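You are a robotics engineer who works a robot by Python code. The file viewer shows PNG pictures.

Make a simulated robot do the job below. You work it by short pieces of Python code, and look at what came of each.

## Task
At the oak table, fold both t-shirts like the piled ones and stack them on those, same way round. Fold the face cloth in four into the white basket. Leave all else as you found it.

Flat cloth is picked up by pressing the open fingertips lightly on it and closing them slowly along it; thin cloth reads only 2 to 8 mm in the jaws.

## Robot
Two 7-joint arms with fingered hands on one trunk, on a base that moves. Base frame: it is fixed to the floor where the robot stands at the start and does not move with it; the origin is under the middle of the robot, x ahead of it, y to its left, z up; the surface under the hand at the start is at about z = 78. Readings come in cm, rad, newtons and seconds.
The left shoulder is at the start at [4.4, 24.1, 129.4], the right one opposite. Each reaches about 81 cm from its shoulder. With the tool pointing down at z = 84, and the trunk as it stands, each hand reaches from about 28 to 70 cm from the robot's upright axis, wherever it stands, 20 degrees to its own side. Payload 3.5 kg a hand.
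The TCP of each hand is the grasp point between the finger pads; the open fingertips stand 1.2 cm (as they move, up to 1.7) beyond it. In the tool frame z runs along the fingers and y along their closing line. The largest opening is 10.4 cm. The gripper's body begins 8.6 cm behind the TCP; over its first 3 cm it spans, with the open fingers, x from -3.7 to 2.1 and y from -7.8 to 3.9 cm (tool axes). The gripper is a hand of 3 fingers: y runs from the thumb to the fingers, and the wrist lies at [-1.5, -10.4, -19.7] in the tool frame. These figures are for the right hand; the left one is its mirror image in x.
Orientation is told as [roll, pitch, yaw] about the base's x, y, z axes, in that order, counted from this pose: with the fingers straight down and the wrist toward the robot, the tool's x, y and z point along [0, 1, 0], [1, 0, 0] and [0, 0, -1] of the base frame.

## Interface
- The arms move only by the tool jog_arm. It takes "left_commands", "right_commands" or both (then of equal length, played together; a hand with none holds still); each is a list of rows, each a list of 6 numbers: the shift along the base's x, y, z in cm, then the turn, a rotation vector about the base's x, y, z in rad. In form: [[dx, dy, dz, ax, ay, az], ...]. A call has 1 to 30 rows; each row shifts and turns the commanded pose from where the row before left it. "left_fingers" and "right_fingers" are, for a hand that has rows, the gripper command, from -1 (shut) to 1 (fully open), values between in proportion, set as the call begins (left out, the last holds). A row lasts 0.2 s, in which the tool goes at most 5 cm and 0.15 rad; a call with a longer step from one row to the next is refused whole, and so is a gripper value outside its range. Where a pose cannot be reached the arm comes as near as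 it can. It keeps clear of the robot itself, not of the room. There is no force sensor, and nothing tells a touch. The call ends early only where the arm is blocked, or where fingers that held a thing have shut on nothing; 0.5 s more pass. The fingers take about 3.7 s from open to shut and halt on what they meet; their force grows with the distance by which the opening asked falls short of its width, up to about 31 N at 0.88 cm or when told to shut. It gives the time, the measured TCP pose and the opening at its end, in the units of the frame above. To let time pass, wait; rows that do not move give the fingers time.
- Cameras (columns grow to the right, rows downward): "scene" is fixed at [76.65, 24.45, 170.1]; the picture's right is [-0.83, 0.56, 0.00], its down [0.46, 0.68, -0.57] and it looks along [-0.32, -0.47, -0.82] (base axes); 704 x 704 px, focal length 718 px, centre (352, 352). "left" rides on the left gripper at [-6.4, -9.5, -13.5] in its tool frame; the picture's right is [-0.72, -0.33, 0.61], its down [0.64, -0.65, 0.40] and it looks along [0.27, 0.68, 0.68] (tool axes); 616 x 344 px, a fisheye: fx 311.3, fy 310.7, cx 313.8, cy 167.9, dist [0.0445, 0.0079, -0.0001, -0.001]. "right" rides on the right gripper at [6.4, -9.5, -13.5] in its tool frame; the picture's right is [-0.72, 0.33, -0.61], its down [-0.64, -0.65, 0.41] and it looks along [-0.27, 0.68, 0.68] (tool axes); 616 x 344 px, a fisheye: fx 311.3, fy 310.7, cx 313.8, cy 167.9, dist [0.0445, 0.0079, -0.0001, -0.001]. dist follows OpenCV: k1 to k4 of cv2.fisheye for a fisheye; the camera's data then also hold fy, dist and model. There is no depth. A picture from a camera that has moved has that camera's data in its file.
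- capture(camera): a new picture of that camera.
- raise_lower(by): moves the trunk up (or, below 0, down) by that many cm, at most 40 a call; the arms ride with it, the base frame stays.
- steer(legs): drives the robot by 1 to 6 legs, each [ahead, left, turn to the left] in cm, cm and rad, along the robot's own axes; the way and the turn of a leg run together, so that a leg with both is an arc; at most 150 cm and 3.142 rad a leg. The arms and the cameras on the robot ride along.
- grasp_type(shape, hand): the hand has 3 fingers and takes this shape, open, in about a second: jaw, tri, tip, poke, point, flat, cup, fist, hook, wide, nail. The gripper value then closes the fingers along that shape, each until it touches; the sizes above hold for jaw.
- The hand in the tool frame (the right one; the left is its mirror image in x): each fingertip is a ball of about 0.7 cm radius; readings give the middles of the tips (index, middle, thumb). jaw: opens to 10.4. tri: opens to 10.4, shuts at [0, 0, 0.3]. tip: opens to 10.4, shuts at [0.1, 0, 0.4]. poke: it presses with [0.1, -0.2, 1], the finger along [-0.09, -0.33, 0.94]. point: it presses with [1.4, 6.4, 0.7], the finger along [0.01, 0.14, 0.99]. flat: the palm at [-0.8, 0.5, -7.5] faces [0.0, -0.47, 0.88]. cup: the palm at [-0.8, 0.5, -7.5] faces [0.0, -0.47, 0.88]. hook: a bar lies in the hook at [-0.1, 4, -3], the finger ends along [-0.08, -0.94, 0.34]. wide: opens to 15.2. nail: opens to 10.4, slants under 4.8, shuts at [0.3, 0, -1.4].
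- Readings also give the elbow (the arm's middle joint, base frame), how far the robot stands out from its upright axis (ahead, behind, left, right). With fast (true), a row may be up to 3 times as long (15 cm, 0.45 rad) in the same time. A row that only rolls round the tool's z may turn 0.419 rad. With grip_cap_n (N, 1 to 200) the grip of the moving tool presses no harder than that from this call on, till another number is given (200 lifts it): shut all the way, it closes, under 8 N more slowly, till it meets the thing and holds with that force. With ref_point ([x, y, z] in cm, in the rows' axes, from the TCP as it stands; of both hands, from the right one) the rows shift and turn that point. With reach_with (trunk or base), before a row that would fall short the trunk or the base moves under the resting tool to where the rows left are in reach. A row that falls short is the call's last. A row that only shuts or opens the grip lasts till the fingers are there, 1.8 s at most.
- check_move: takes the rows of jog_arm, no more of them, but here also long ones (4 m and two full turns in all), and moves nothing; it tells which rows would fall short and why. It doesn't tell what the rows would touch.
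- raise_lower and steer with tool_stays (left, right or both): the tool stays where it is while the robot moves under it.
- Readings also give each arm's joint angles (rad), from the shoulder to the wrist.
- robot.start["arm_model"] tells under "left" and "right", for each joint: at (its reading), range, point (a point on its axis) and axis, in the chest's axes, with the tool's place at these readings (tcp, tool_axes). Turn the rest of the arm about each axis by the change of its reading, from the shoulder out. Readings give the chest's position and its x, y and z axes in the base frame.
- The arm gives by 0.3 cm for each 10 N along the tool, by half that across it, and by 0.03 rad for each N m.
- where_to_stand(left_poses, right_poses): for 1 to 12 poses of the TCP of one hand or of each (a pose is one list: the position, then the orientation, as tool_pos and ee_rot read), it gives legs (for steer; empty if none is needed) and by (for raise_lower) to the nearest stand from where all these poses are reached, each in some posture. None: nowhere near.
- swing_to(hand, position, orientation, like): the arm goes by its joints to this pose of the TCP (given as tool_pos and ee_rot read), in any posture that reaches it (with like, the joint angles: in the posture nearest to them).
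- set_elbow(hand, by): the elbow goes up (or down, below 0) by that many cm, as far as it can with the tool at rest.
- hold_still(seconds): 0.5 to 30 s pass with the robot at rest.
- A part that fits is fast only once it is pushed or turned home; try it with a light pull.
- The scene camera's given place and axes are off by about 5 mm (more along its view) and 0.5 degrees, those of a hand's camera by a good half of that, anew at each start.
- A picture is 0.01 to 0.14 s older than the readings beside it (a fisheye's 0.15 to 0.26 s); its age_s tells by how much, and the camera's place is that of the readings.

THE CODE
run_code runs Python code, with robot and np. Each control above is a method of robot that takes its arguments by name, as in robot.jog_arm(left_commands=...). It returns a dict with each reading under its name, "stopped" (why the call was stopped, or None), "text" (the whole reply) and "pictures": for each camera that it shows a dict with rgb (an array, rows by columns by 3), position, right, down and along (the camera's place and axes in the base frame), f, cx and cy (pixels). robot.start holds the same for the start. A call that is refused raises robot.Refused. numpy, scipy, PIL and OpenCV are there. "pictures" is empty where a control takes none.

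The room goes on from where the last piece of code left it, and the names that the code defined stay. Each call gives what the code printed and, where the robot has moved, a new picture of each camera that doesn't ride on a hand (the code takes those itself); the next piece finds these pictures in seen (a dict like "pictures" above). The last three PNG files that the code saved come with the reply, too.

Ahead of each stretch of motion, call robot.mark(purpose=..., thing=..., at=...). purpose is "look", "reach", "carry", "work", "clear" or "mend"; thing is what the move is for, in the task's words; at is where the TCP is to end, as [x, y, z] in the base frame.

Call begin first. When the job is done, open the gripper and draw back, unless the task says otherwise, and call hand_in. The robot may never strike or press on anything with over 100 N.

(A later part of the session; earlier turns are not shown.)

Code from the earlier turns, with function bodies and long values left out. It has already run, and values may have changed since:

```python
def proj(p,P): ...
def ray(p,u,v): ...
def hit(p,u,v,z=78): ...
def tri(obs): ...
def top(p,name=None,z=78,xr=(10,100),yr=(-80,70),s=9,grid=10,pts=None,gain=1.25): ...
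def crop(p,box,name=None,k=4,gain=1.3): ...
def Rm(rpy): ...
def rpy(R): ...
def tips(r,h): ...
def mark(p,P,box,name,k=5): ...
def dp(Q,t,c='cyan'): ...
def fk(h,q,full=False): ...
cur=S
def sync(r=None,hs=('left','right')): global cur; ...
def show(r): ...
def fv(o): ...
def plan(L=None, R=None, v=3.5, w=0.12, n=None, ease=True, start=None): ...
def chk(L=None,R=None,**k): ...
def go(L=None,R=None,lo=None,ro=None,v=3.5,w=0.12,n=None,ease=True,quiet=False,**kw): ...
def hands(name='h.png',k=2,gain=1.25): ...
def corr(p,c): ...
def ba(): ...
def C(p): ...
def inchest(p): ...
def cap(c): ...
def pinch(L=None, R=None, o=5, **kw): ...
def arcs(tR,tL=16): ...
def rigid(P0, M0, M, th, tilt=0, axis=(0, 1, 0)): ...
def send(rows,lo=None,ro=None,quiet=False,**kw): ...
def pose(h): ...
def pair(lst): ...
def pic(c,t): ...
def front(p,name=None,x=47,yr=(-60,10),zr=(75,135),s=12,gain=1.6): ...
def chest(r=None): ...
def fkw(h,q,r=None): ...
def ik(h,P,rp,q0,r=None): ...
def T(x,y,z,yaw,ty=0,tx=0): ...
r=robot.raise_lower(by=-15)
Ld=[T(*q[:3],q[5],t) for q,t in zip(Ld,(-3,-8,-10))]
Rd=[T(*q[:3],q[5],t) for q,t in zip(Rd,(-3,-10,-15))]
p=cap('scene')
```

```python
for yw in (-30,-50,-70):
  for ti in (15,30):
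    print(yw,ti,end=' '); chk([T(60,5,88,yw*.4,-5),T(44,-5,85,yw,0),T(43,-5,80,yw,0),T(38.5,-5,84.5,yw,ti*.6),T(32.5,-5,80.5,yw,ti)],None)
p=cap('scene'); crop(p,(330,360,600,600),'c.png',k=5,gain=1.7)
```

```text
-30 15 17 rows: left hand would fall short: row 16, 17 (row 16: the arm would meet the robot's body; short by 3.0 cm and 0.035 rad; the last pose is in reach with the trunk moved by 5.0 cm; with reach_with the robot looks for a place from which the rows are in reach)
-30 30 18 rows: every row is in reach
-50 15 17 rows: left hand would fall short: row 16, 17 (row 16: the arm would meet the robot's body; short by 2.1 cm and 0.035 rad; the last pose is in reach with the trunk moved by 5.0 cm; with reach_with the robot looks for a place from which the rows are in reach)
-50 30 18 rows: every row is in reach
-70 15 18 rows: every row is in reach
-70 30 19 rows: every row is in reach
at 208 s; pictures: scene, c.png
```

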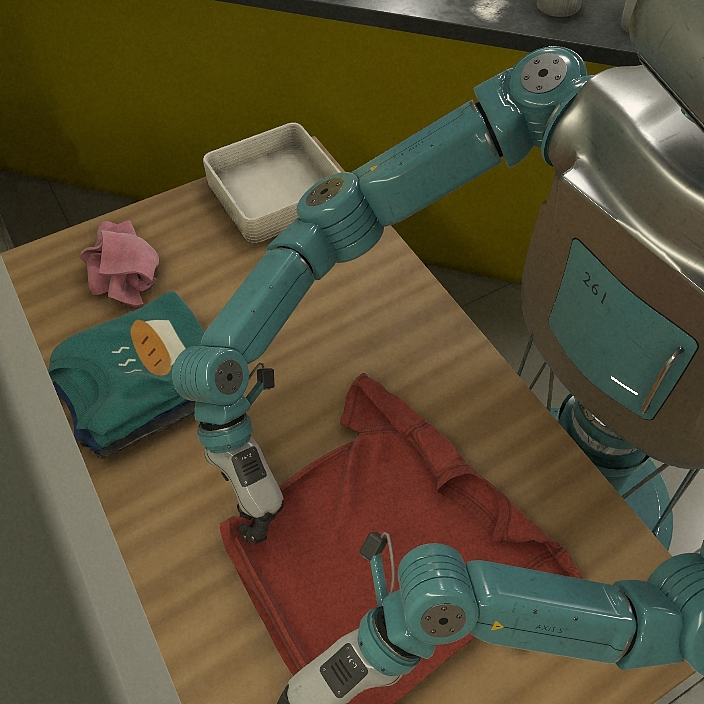

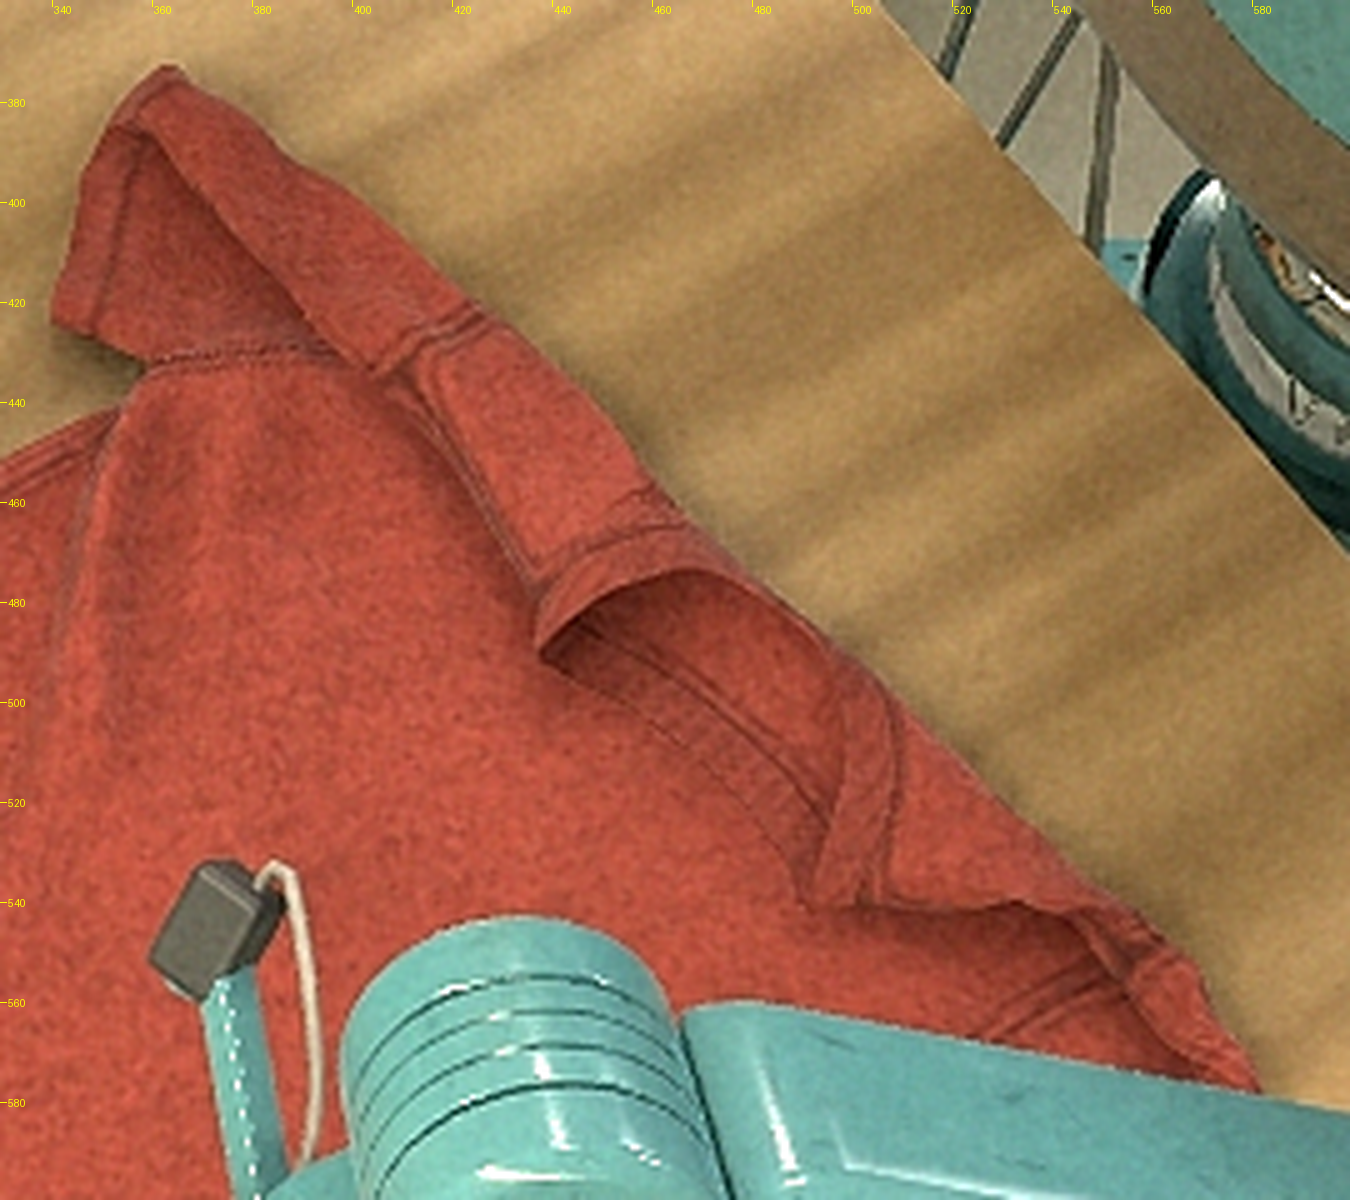

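```python
print(hit(C(p),431,468,80.0),hit(C(p),438,490,79.6),hit(C(p),460,457,80))
W=[T(62,6,89,-8,-5),T(44.5,-5,85.5,-25,0),T(42.9,-5.7,80.2,-25,0)]
U=[T(41,-5.4,83.3,-30,6),T(37.5,-5.3,83.8,-38,16),T(34,-5.3,81,-45,24)]
if chk(W+U):
    robot.mark(purpose='reach',thing='red t-shirt',at=W[-1][:3])
    go(W,None,lo=4); print(cur['left_elbow'])
    a,b=hands('h.png',2,1.5)
```

```text
[44.00256936 -5.91022241 80.        ] [45.0442641 -2.9241105 79.6      ] [39.6572453  -5.01172403 80.        ]
18 rows: every row is in reach
t 210.8 stopped None base [4.01, -2.82, 0.001] chest [10.93, -2.64, 114.59]
  left [42.93, -5.73, 80.08] [  0.   -0.1 -24.9] open 3.9 err [ 0.03 -0.03 -0.12] tips [[-0.59, 2.67, 0.43], [1.09, 2.74, 0.39], [0.05, -2.86, 0.31]] q [ 0.78  0.24 -1.23  2.12  0.16 -1.65  0.92]
  right [68.38, -12.6, 80.24] [-15.    0.5  92.2] open 0.0 err [-0.05 -0.01 -0.06] tips [[0.58, 0.24, 0.41], [-1.09, 0.18, 0.3], [-0.02, -1.03, 0.42]] q [ 1.27  0.34 -1.08  0.94  1.55 -1.08 -1.34]
[30.4, 26.0, 90.0]
at 211 s; pictures: scene, h.png
```

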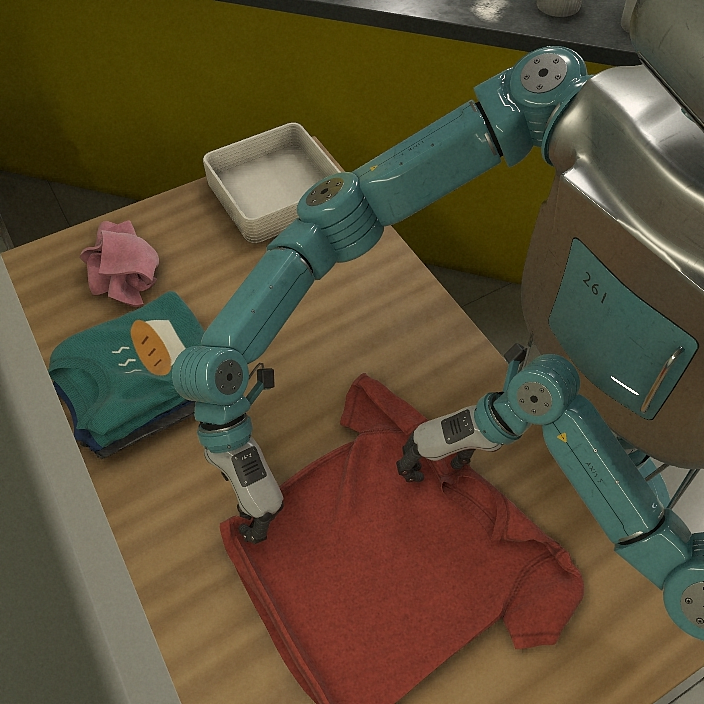

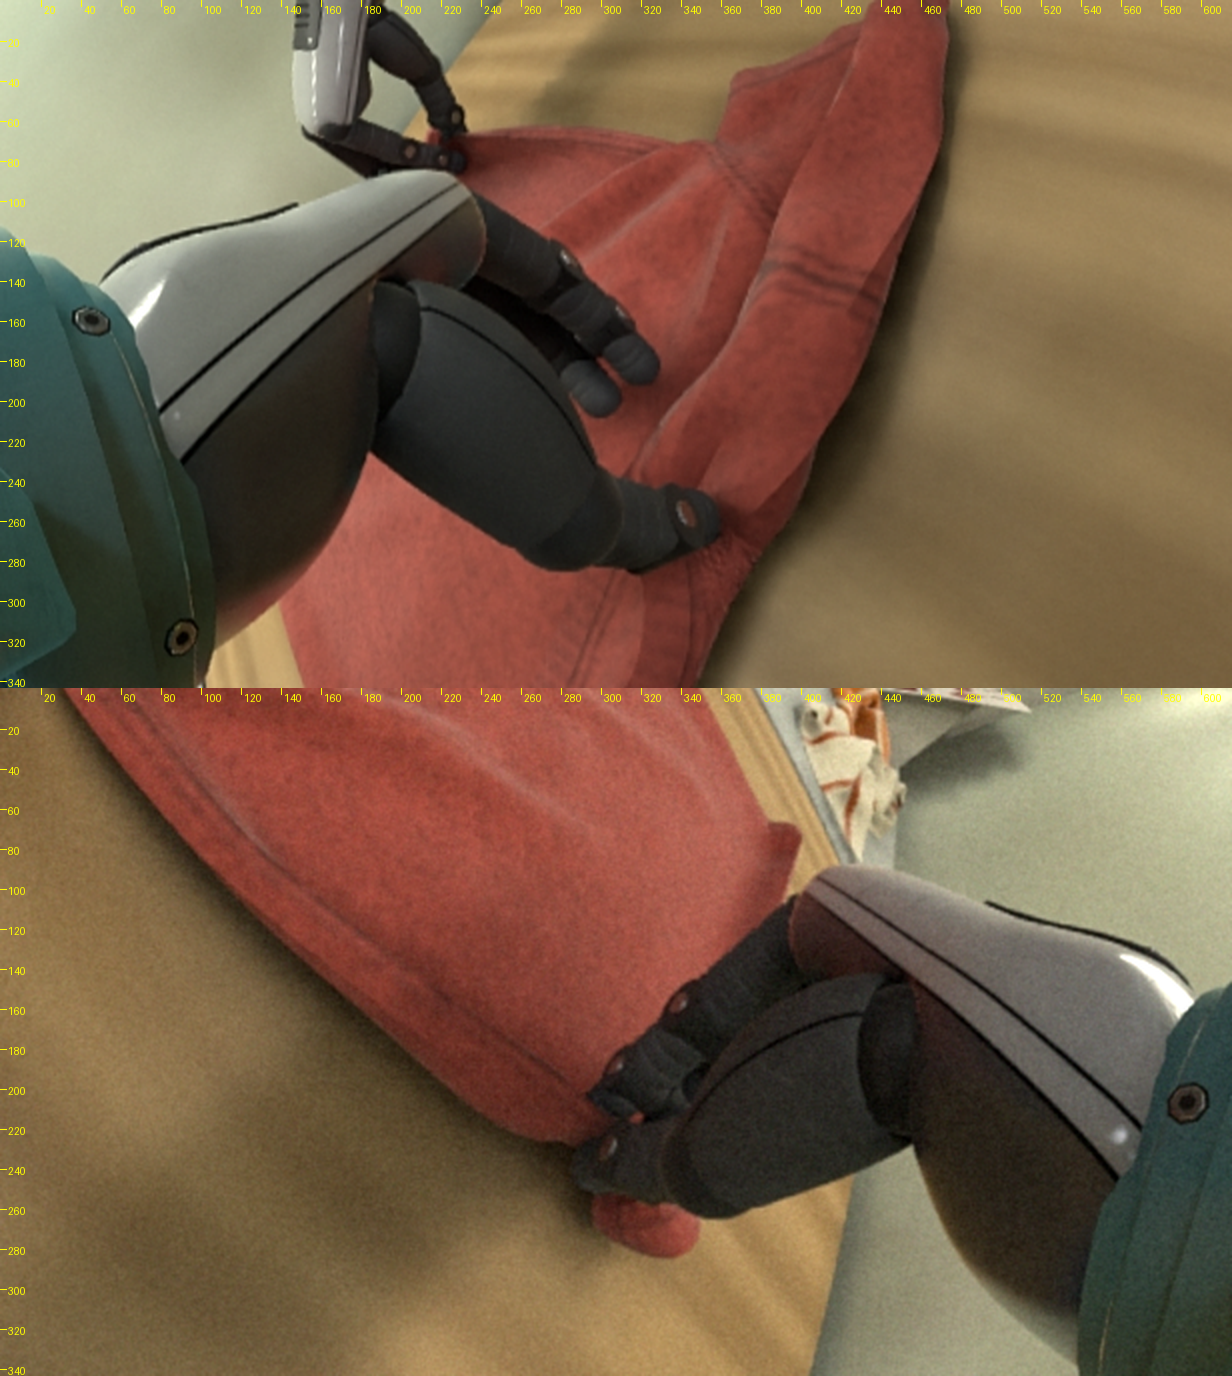

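```python
robot.mark(purpose='work',thing='red t-shirt',at=U[-1][:3])
r=robot.set_elbow(hand='left',by=10); cur=r; print(r['left_elbow'],r['left_tool_pos'],r['left_joint angles'])
pinch([-0.7,0.3,0],None,o=4,quiet=True)
if chk(U,v=2): go(U,None,v=2)
print(cur['left_elbow'])
a,b=hands('h.png',2,1.5)
p=cap('scene'); top(C(p),'t.png',z=78.7,xr=(18,80),yr=(-36,30),s=18,grid=5,gain=1.5)
```

```text
[39.2, 27.5, 100.6] [42.94, -5.73, 80.09] [1.286, 0.295, -1.691, 2.122, 0.417, -1.494, 1.429]
8 rows: every row is in reach
t 218.0 stopped None base [4.01, -2.82, 0.001] chest [10.95, -2.64, 114.52]
  left [34.0, -5.25, 80.87] [-17.4  16.3 -47.6] open 0.0 err [ 0.    0.05 -0.13] tips [[-0.57, 0.37, 0.41], [1.07, 0.12, 0.38], [0.12, -0.54, 0.26]] q [ 1.27  0.42 -1.58  2.17  0.94 -1.22  1.06]
  right [68.36, -12.58, 80.22] [-15.    0.5  92.2] open 0.0 err [-0.07  0.01 -0.08] tips [[0.58, 0.24, 0.41], [-1.09, 0.18, 0.3], [-0.02, -1.03, 0.42]] q [ 1.28  0.34 -1.08  0.95  1.55 -1.08 -1.33]
[38.2, 31.2, 100.7]
at 218 s; pictures: scene, h.png, t.png
```

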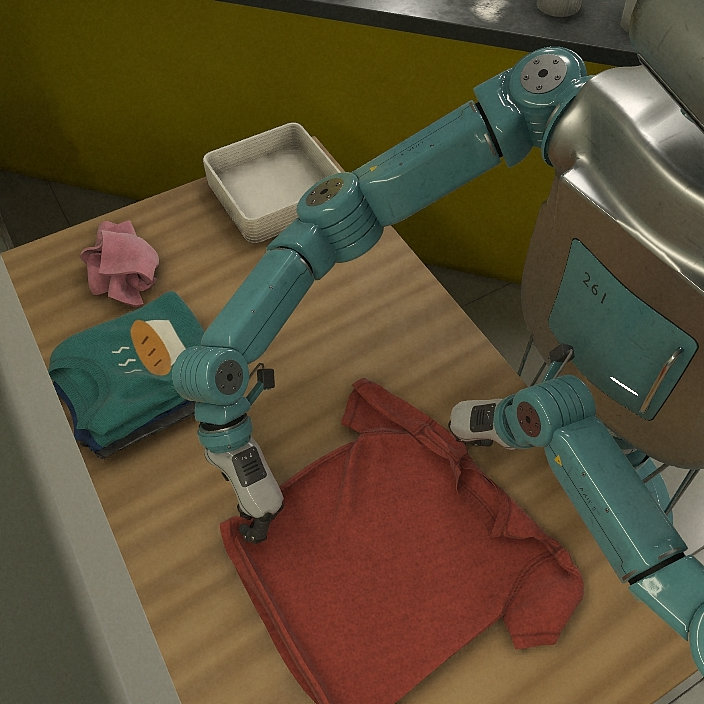

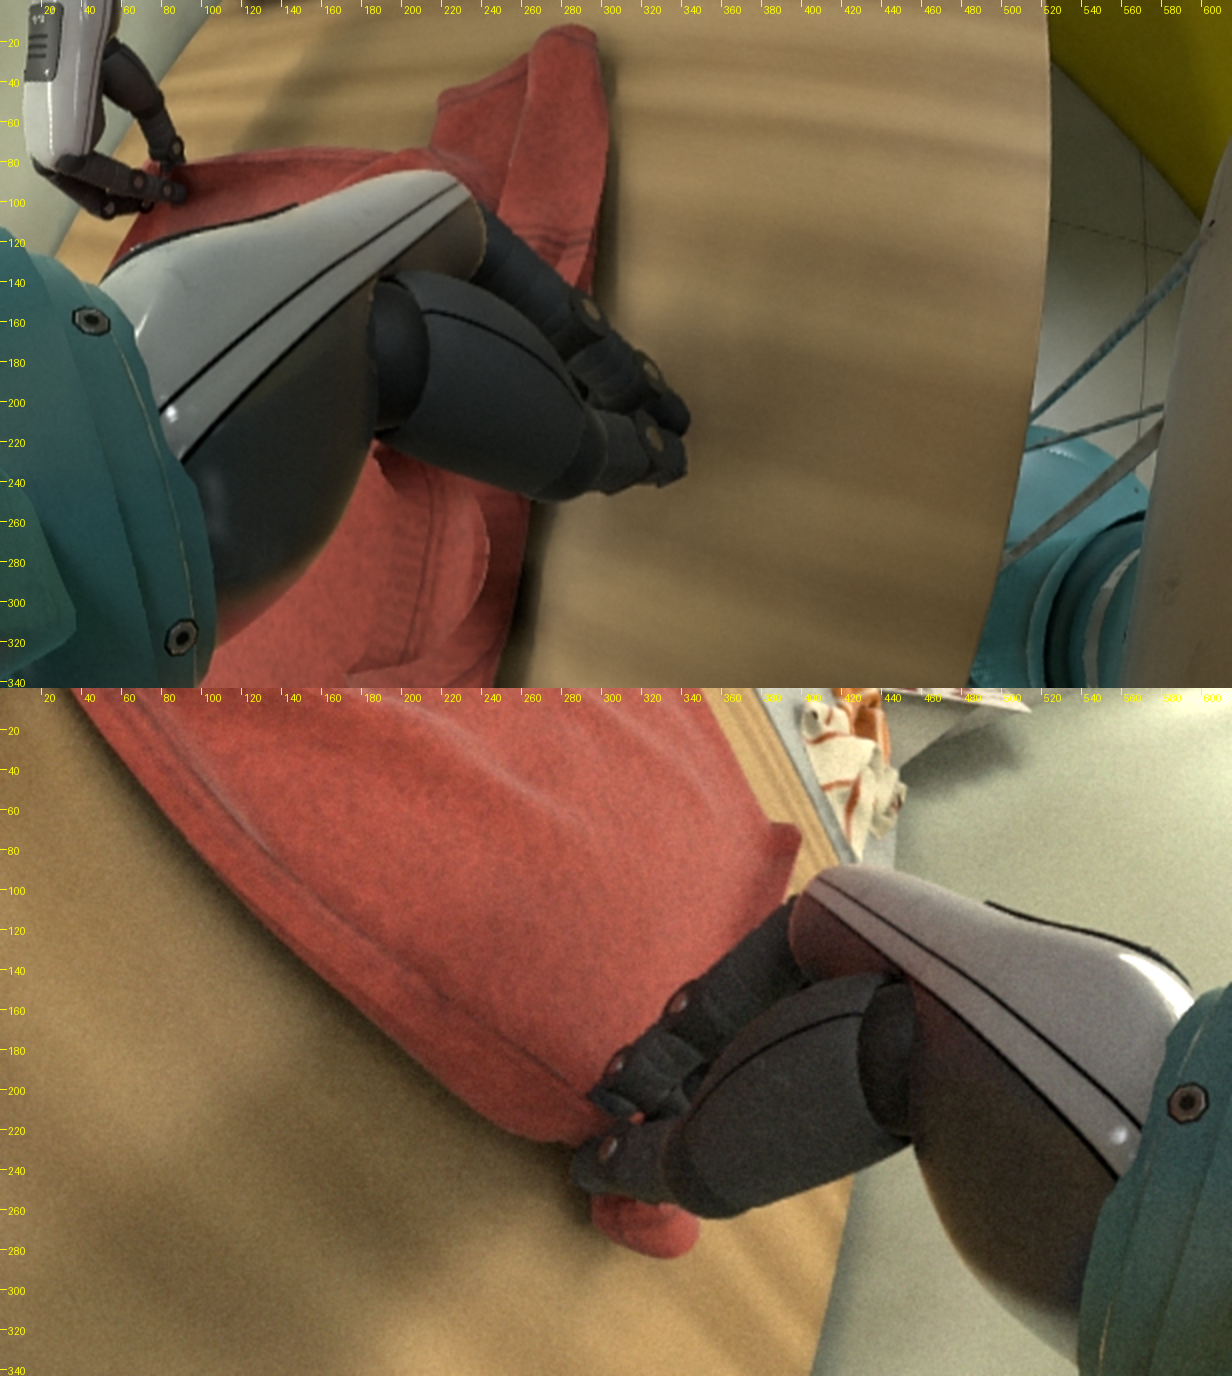

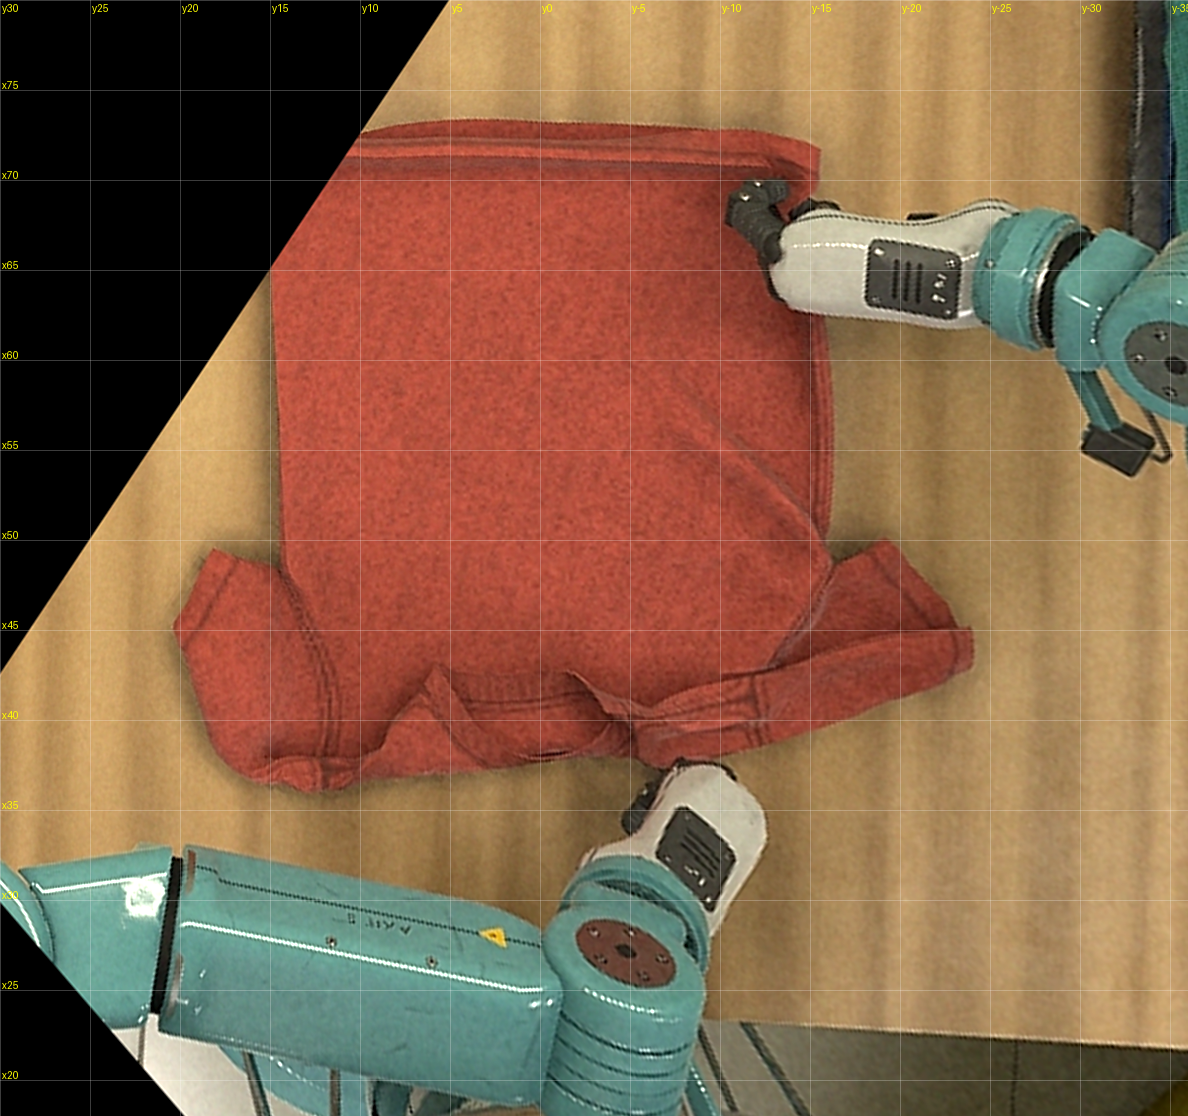

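```python
crop(p,(400,400,560,570),'c.png',k=8,gain=1.7)
crop(a,(120,130,340,344),'c2.png',k=5,gain=1.7)
crop(b,(0,0,300,200),'c3.png',k=4,gain=1.5)
```

```text
at 218 s; pictures: c.png, c2.png, c3.png
```

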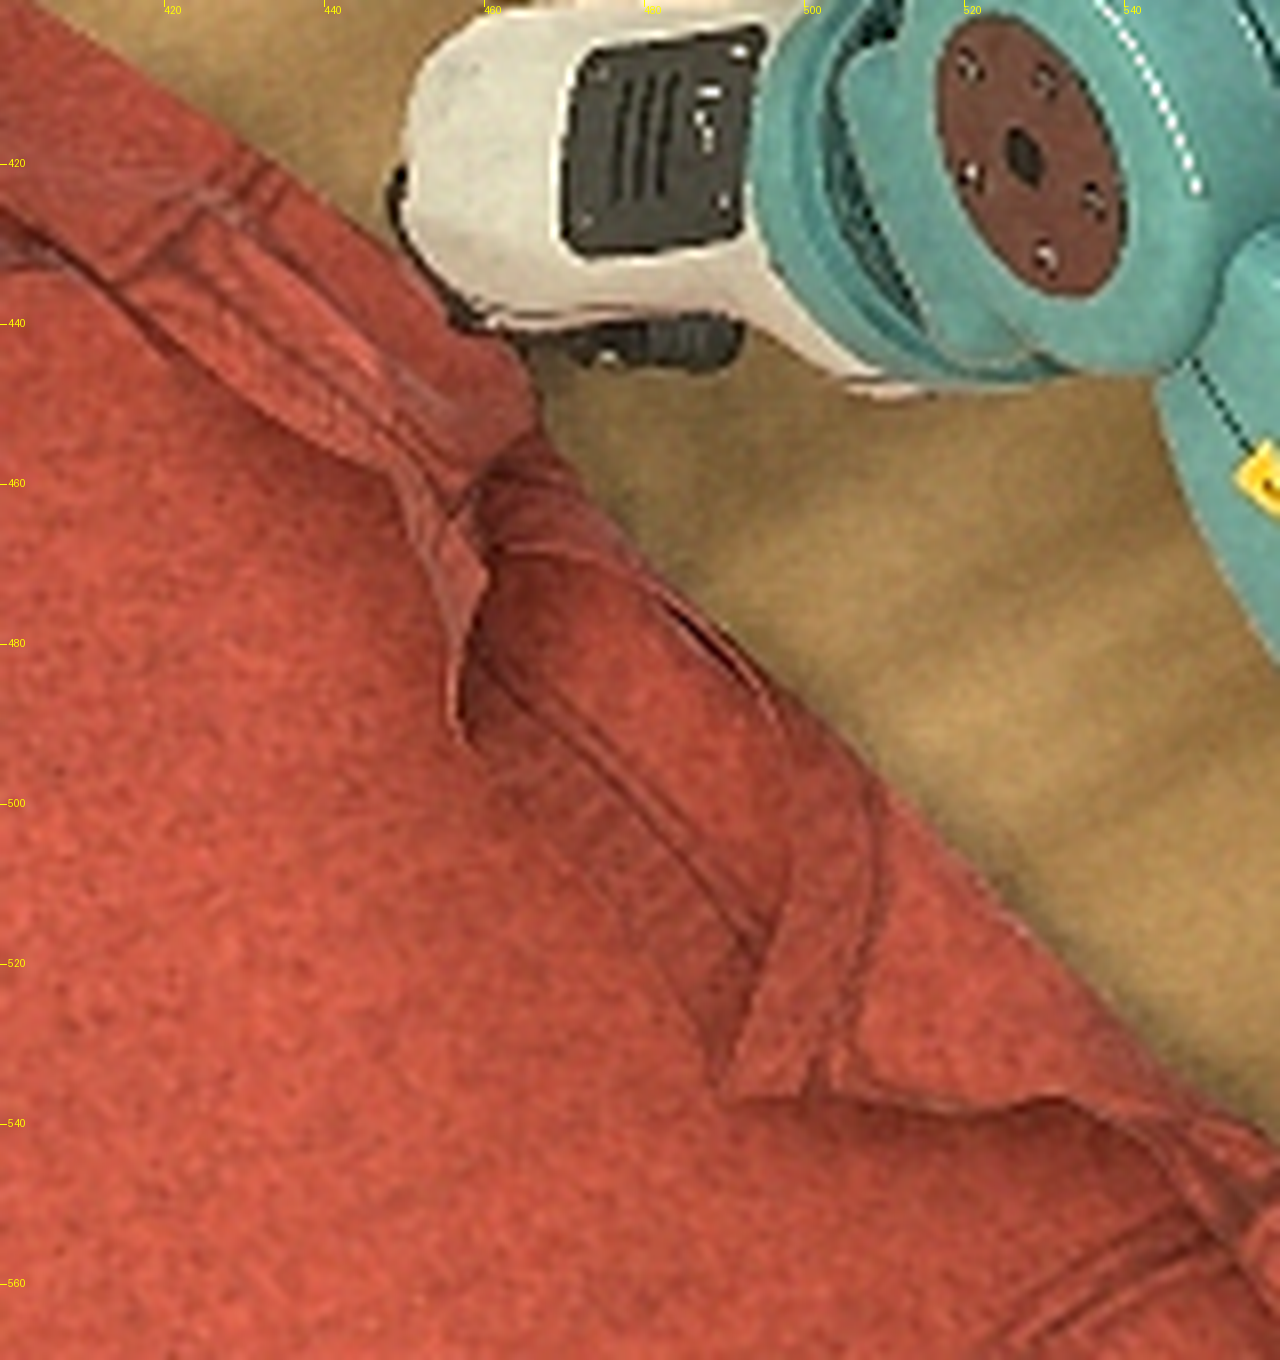

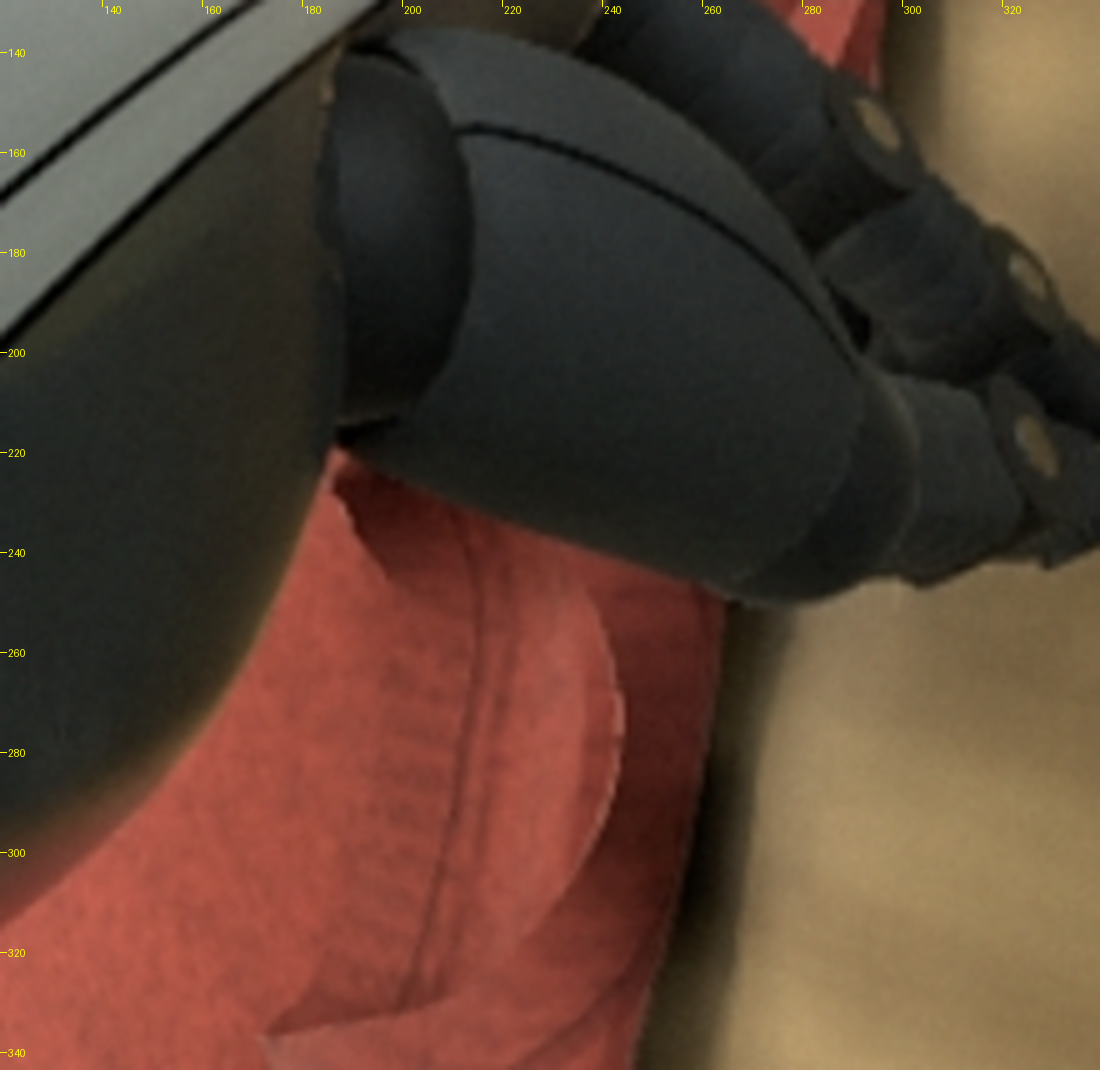

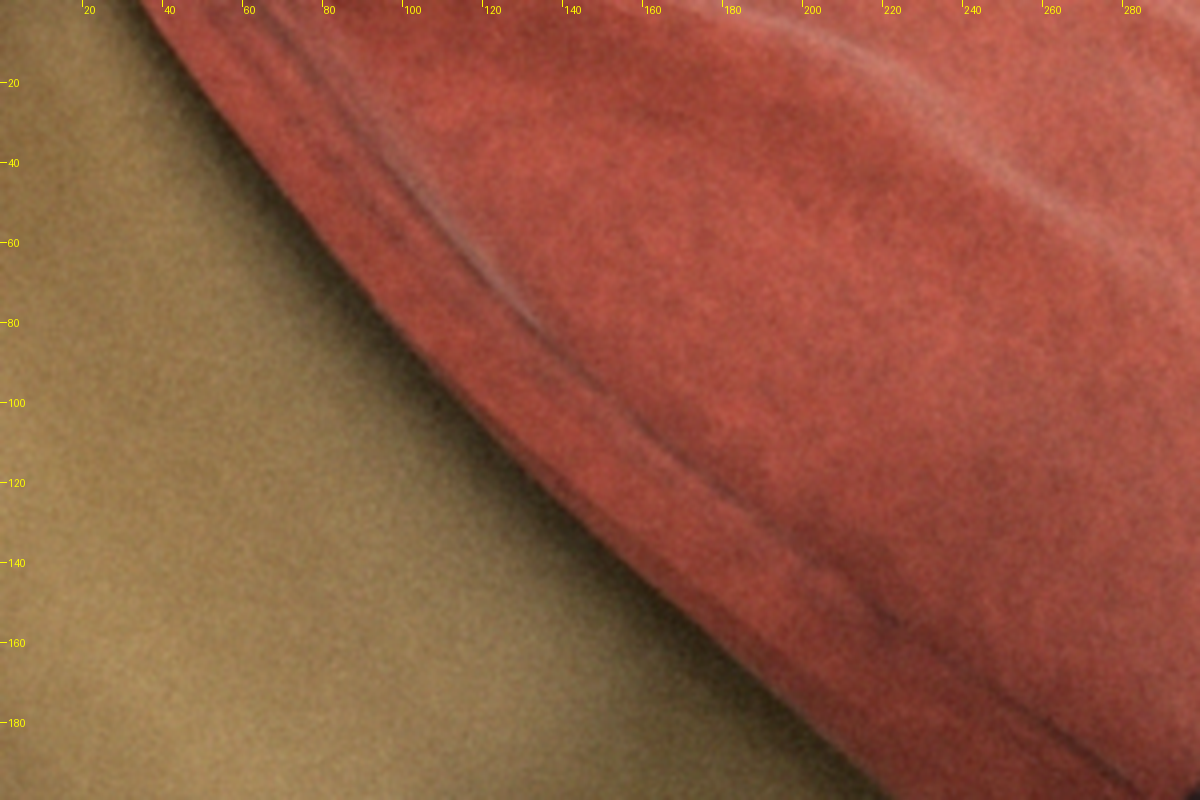

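```python
robot.mark(purpose='mend',thing='red t-shirt',at=[40,-7,80.2])
W=[T(35,-5.5,84.5,-38,16),T(39.3,-7,85,-25,5)]
if chk(W): go(W,None,lo=4,n=8)
a=cap('left'); p=cap('scene')
crop(a,(260,60,560,344),'c2.png',k=4,gain=1.7)
```

```text
6 rows: every row is in reach
t 220.3 stopped None base [4.01, -2.82, 0.001] chest [10.93, -2.65, 114.58]
  left [39.27, -6.98, 84.89] [ -2.    4.5 -25. ] open 3.9 err [-0.03  0.02 -0.11] tips [[-0.66, 2.69, 0.38], [1.06, 2.76, 0.39], [0.02, -2.72, 0.26]] q [ 1.36  0.22 -1.6   2.22  0.62 -1.64  1.49]
  right [68.37, -12.58, 80.22] [-15.    0.5  92.2] open 0.0 err [-0.06  0.01 -0.08] tips [[0.58, 0.24, 0.41], [-1.09, 0.18, 0.3], [-0.02, -1.03, 0.42]] q [ 1.27  0.34 -1.08  0.95  1.55 -1.08 -1.33]
at 220 s; pictures: scene, c2.png
```

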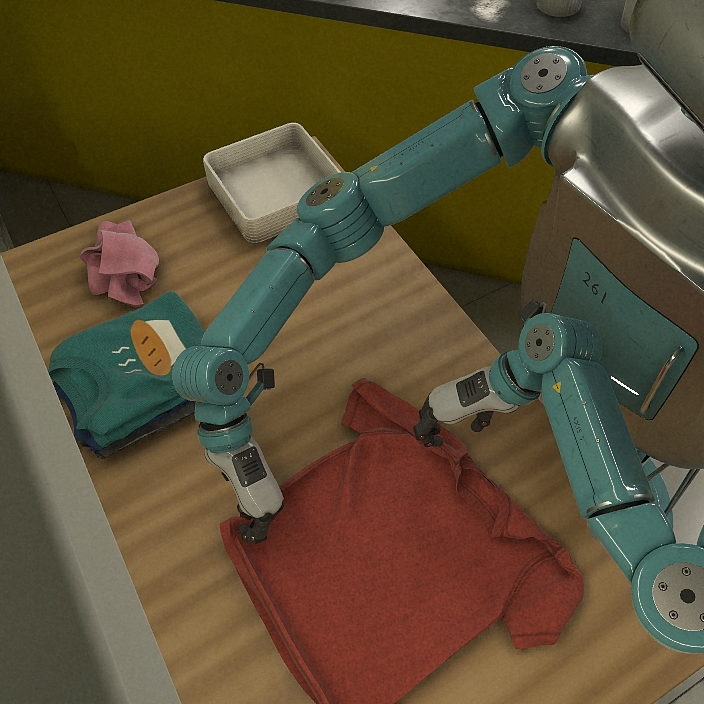

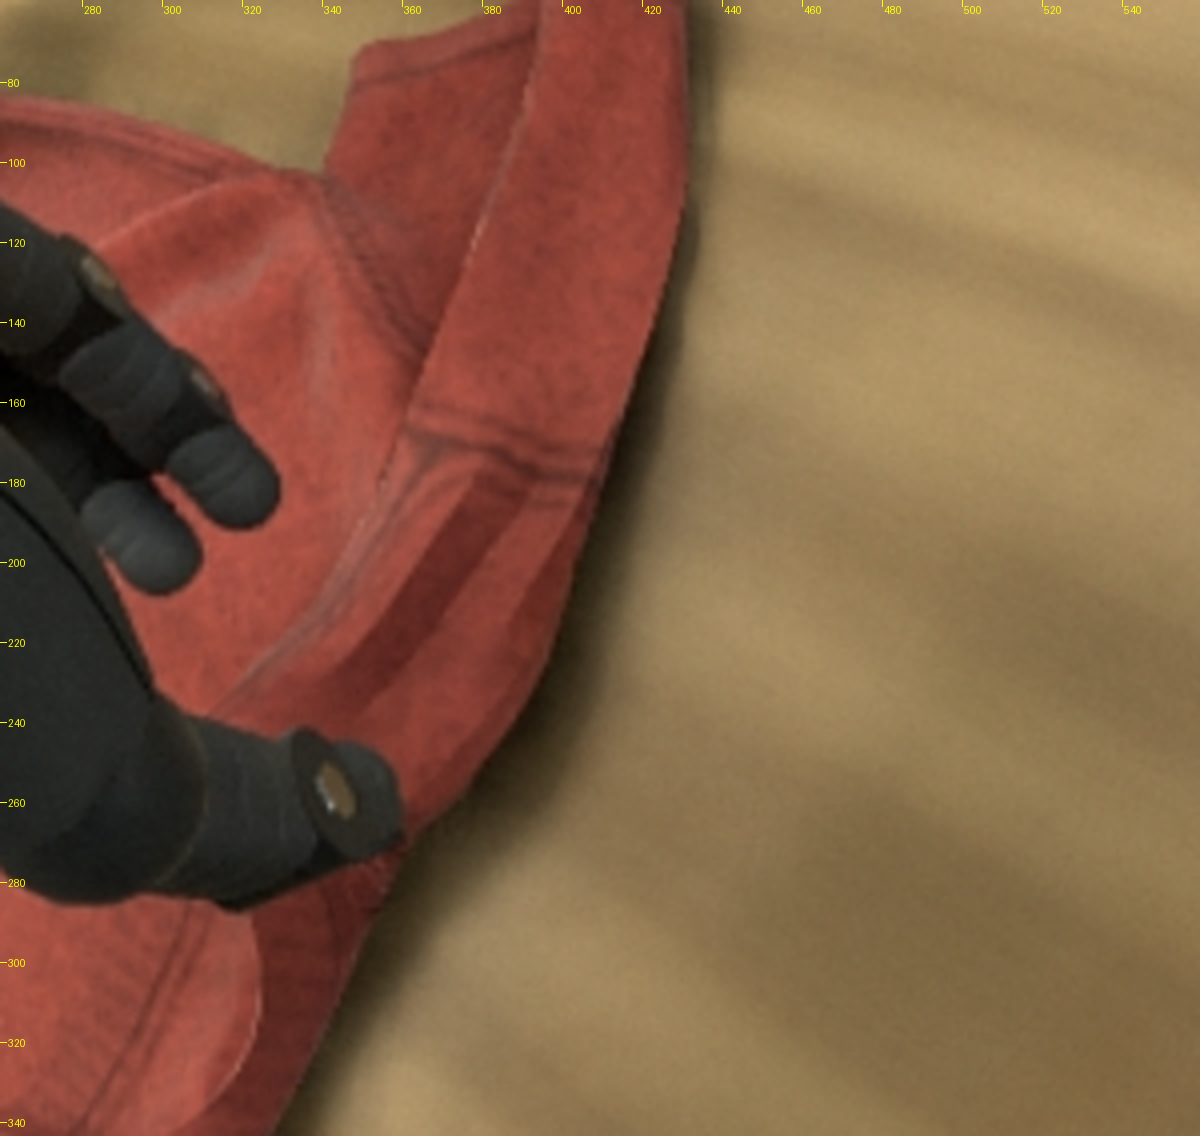

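```python
p0=pic('scene',218.0) if False else p
print(tri([(C(p),414,435),(C(a),360,166)]))
print(tri([(C(p),426,424),(C(a),383,174)]))
print(tri([(C(p),434,421),(C(a),409,177)]))
for z in (80,81,82):
    print(z,hit(C(p),448,458,z).round(1),hit(C(p),456,463,z).round(1),hit(C(a),340,212,z).round(1),hit(C(a),317,235,z).round(1),hit(C(a),348,222,z).round(1))
```

```text
(array([ 42.85085186, -11.51138022,  79.82083132]), [array([-0.6, -0.7]), array([-0.3,  1.6])])
(array([ 40.52685588, -11.73578817,  80.2244348 ]), [array([-0.2, -0.2]), array([-0.1,  0.6])])
(array([ 38.9462694 , -12.17644996,  79.33827684]), [array([-1.8, -1.8]), array([-1.,  5.])])
80 [41.1 -5.8 80. ] [40.7 -4.6 80. ] [42.2 -7.9 80. ] [42.9 -5.4 80. ] [41.1 -7.6 80. ]
81 [41.5 -5.5 81. ] [41.1 -4.3 81. ] [41.5 -7.9 81. ] [42.2 -5.6 81. ] [40.5 -7.6 81. ]
82 [41.9 -5.1 82. ] [41.5 -4.  82. ] [40.9 -8.  82. ] [41.5 -5.8 82. ] [39.9 -7.7 82. ]
at 220 s; pictures: none, as the robot has not moved
```

```python
W=[T(42,-6.2,83.2,-25,22),T(41,-6.1,81.05,-25,25)]
U=[T(38.3,-5.6,82.5,-28,25),T(35.7,-5.4,82.4,-34,25),T(33.5,-5.3,81,-40,27)]
if chk(W+[T(39.8,-5.7,80.4,-25,25)]+U,v=2):
    go(W,None,v=2,quiet=True)
    pinch([-1.2,0.4,-0.65],None,o=4)
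    a=cap('left'); crop(a,(200,60,500,344),'c2.png',k=4,gain=1.7)
```

```text
10 rows: every row is in reach
t 224.2 stopped None base [4.01, -2.82, 0.001] chest [10.93, -2.65, 114.58]
  left [39.72, -5.7, 80.27] [-11.   22.5 -27.2] open 0.0 err [-0.08  0.   -0.13] tips [[-0.73, 0.32, 0.5], [1.15, 0.23, 0.47], [0.03, -0.97, 0.54]] q [ 1.28  0.31 -1.52  1.98  0.94 -1.41  1.26]
  right [68.36, -12.58, 80.21] [-15.    0.5  92.2] open 0.0 err [-0.07  0.01 -0.09] tips [[0.58, 0.24, 0.41], [-1.09, 0.18, 0.3], [-0.02, -1.03, 0.42]] q [ 1.27  0.34 -1.08  0.95  1.55 -1.08 -1.33]
at 224 s; pictures: scene, c2.png
```

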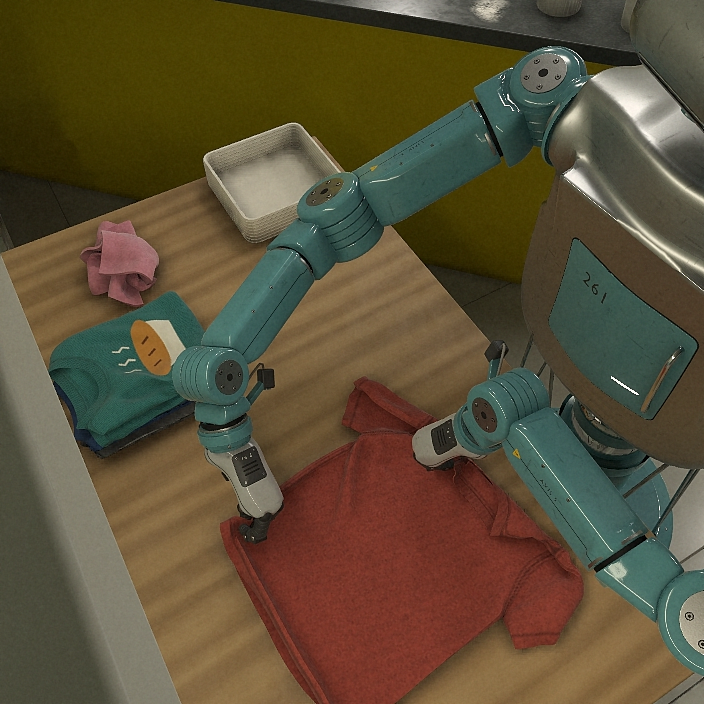

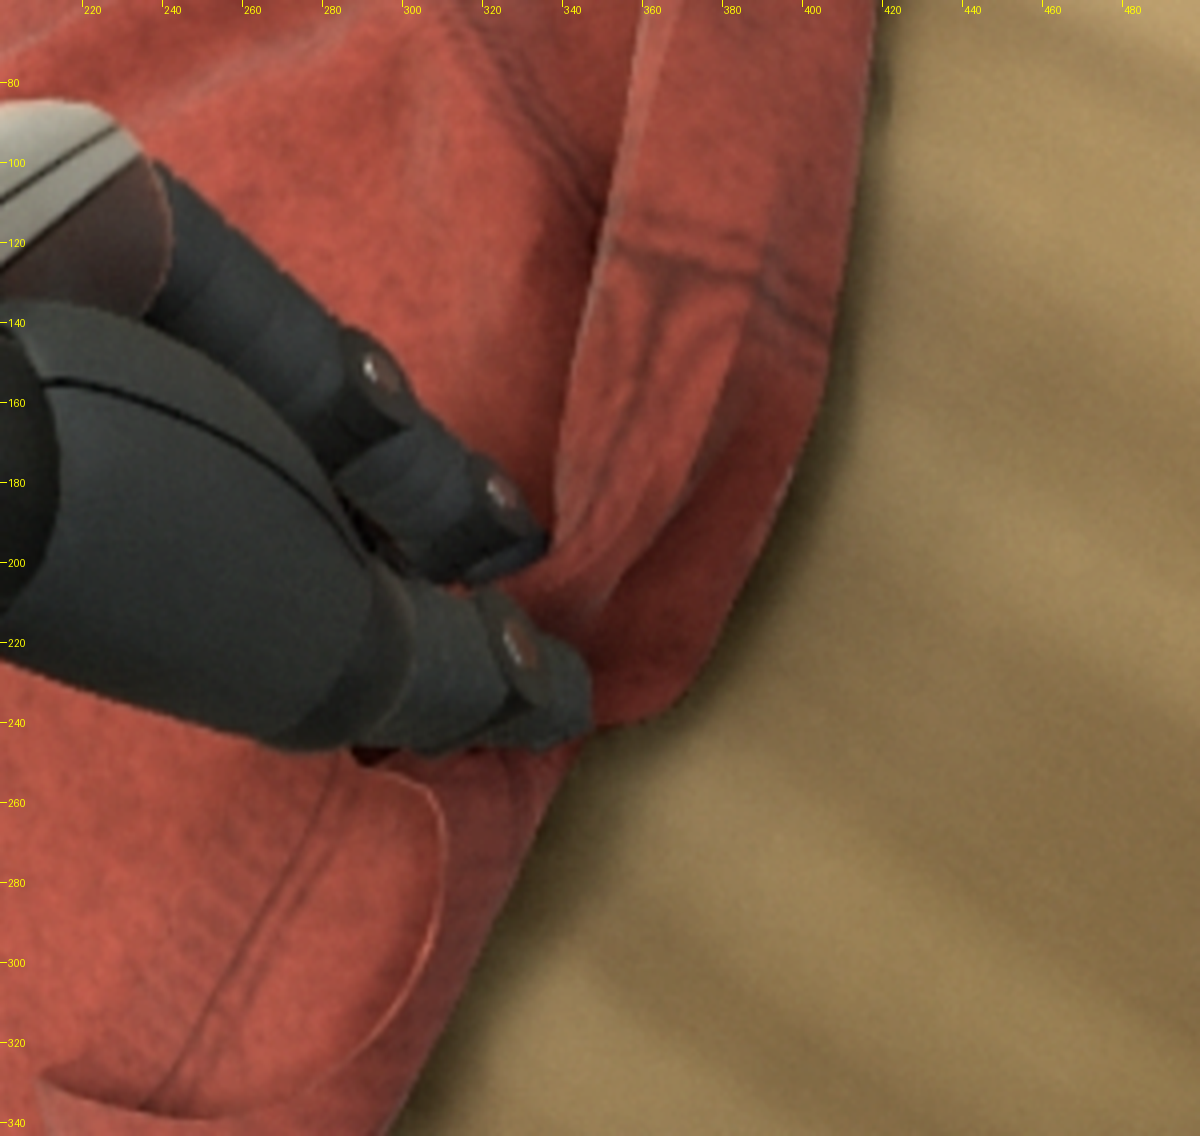

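```python
robot.mark(purpose='work',thing='red t-shirt',at=U[-1][:3])
go(U,None,v=1.6)
a=cap('left'); crop(a,(0,0,616,344),'c2.png',k=2,gain=1.6)
p=cap('scene'); top(C(p),'t.png',z=78.7,xr=(18,80),yr=(-36,30),s=18,grid=5,gain=1.5)
```

```text
t 226.1 stopped None base [4.01, -2.82, 0.001] chest [10.92, -2.64, 114.61]
  left [33.52, -5.32, 80.86] [-18.2  20.  -43. ] open 0.0 err [ 0.02 -0.02 -0.14] tips [[-0.46, 0.55, 0.44], [0.83, 0.33, 0.49], [0.03, -0.79, 0.42]] q [ 1.23  0.4  -1.55  2.16  0.95 -1.29  1.14]
  right [68.34, -12.56, 80.21] [-14.9   0.5  92.3] open 0.0 err [-0.09  0.03 -0.09] tips [[0.58, 0.24, 0.41], [-1.09, 0.18, 0.3], [0.04, -0.9, 0.38]] q [ 1.27  0.34 -1.08  0.94  1.55 -1.08 -1.34]
at 227 s; pictures: scene, c2.png, t.png
```

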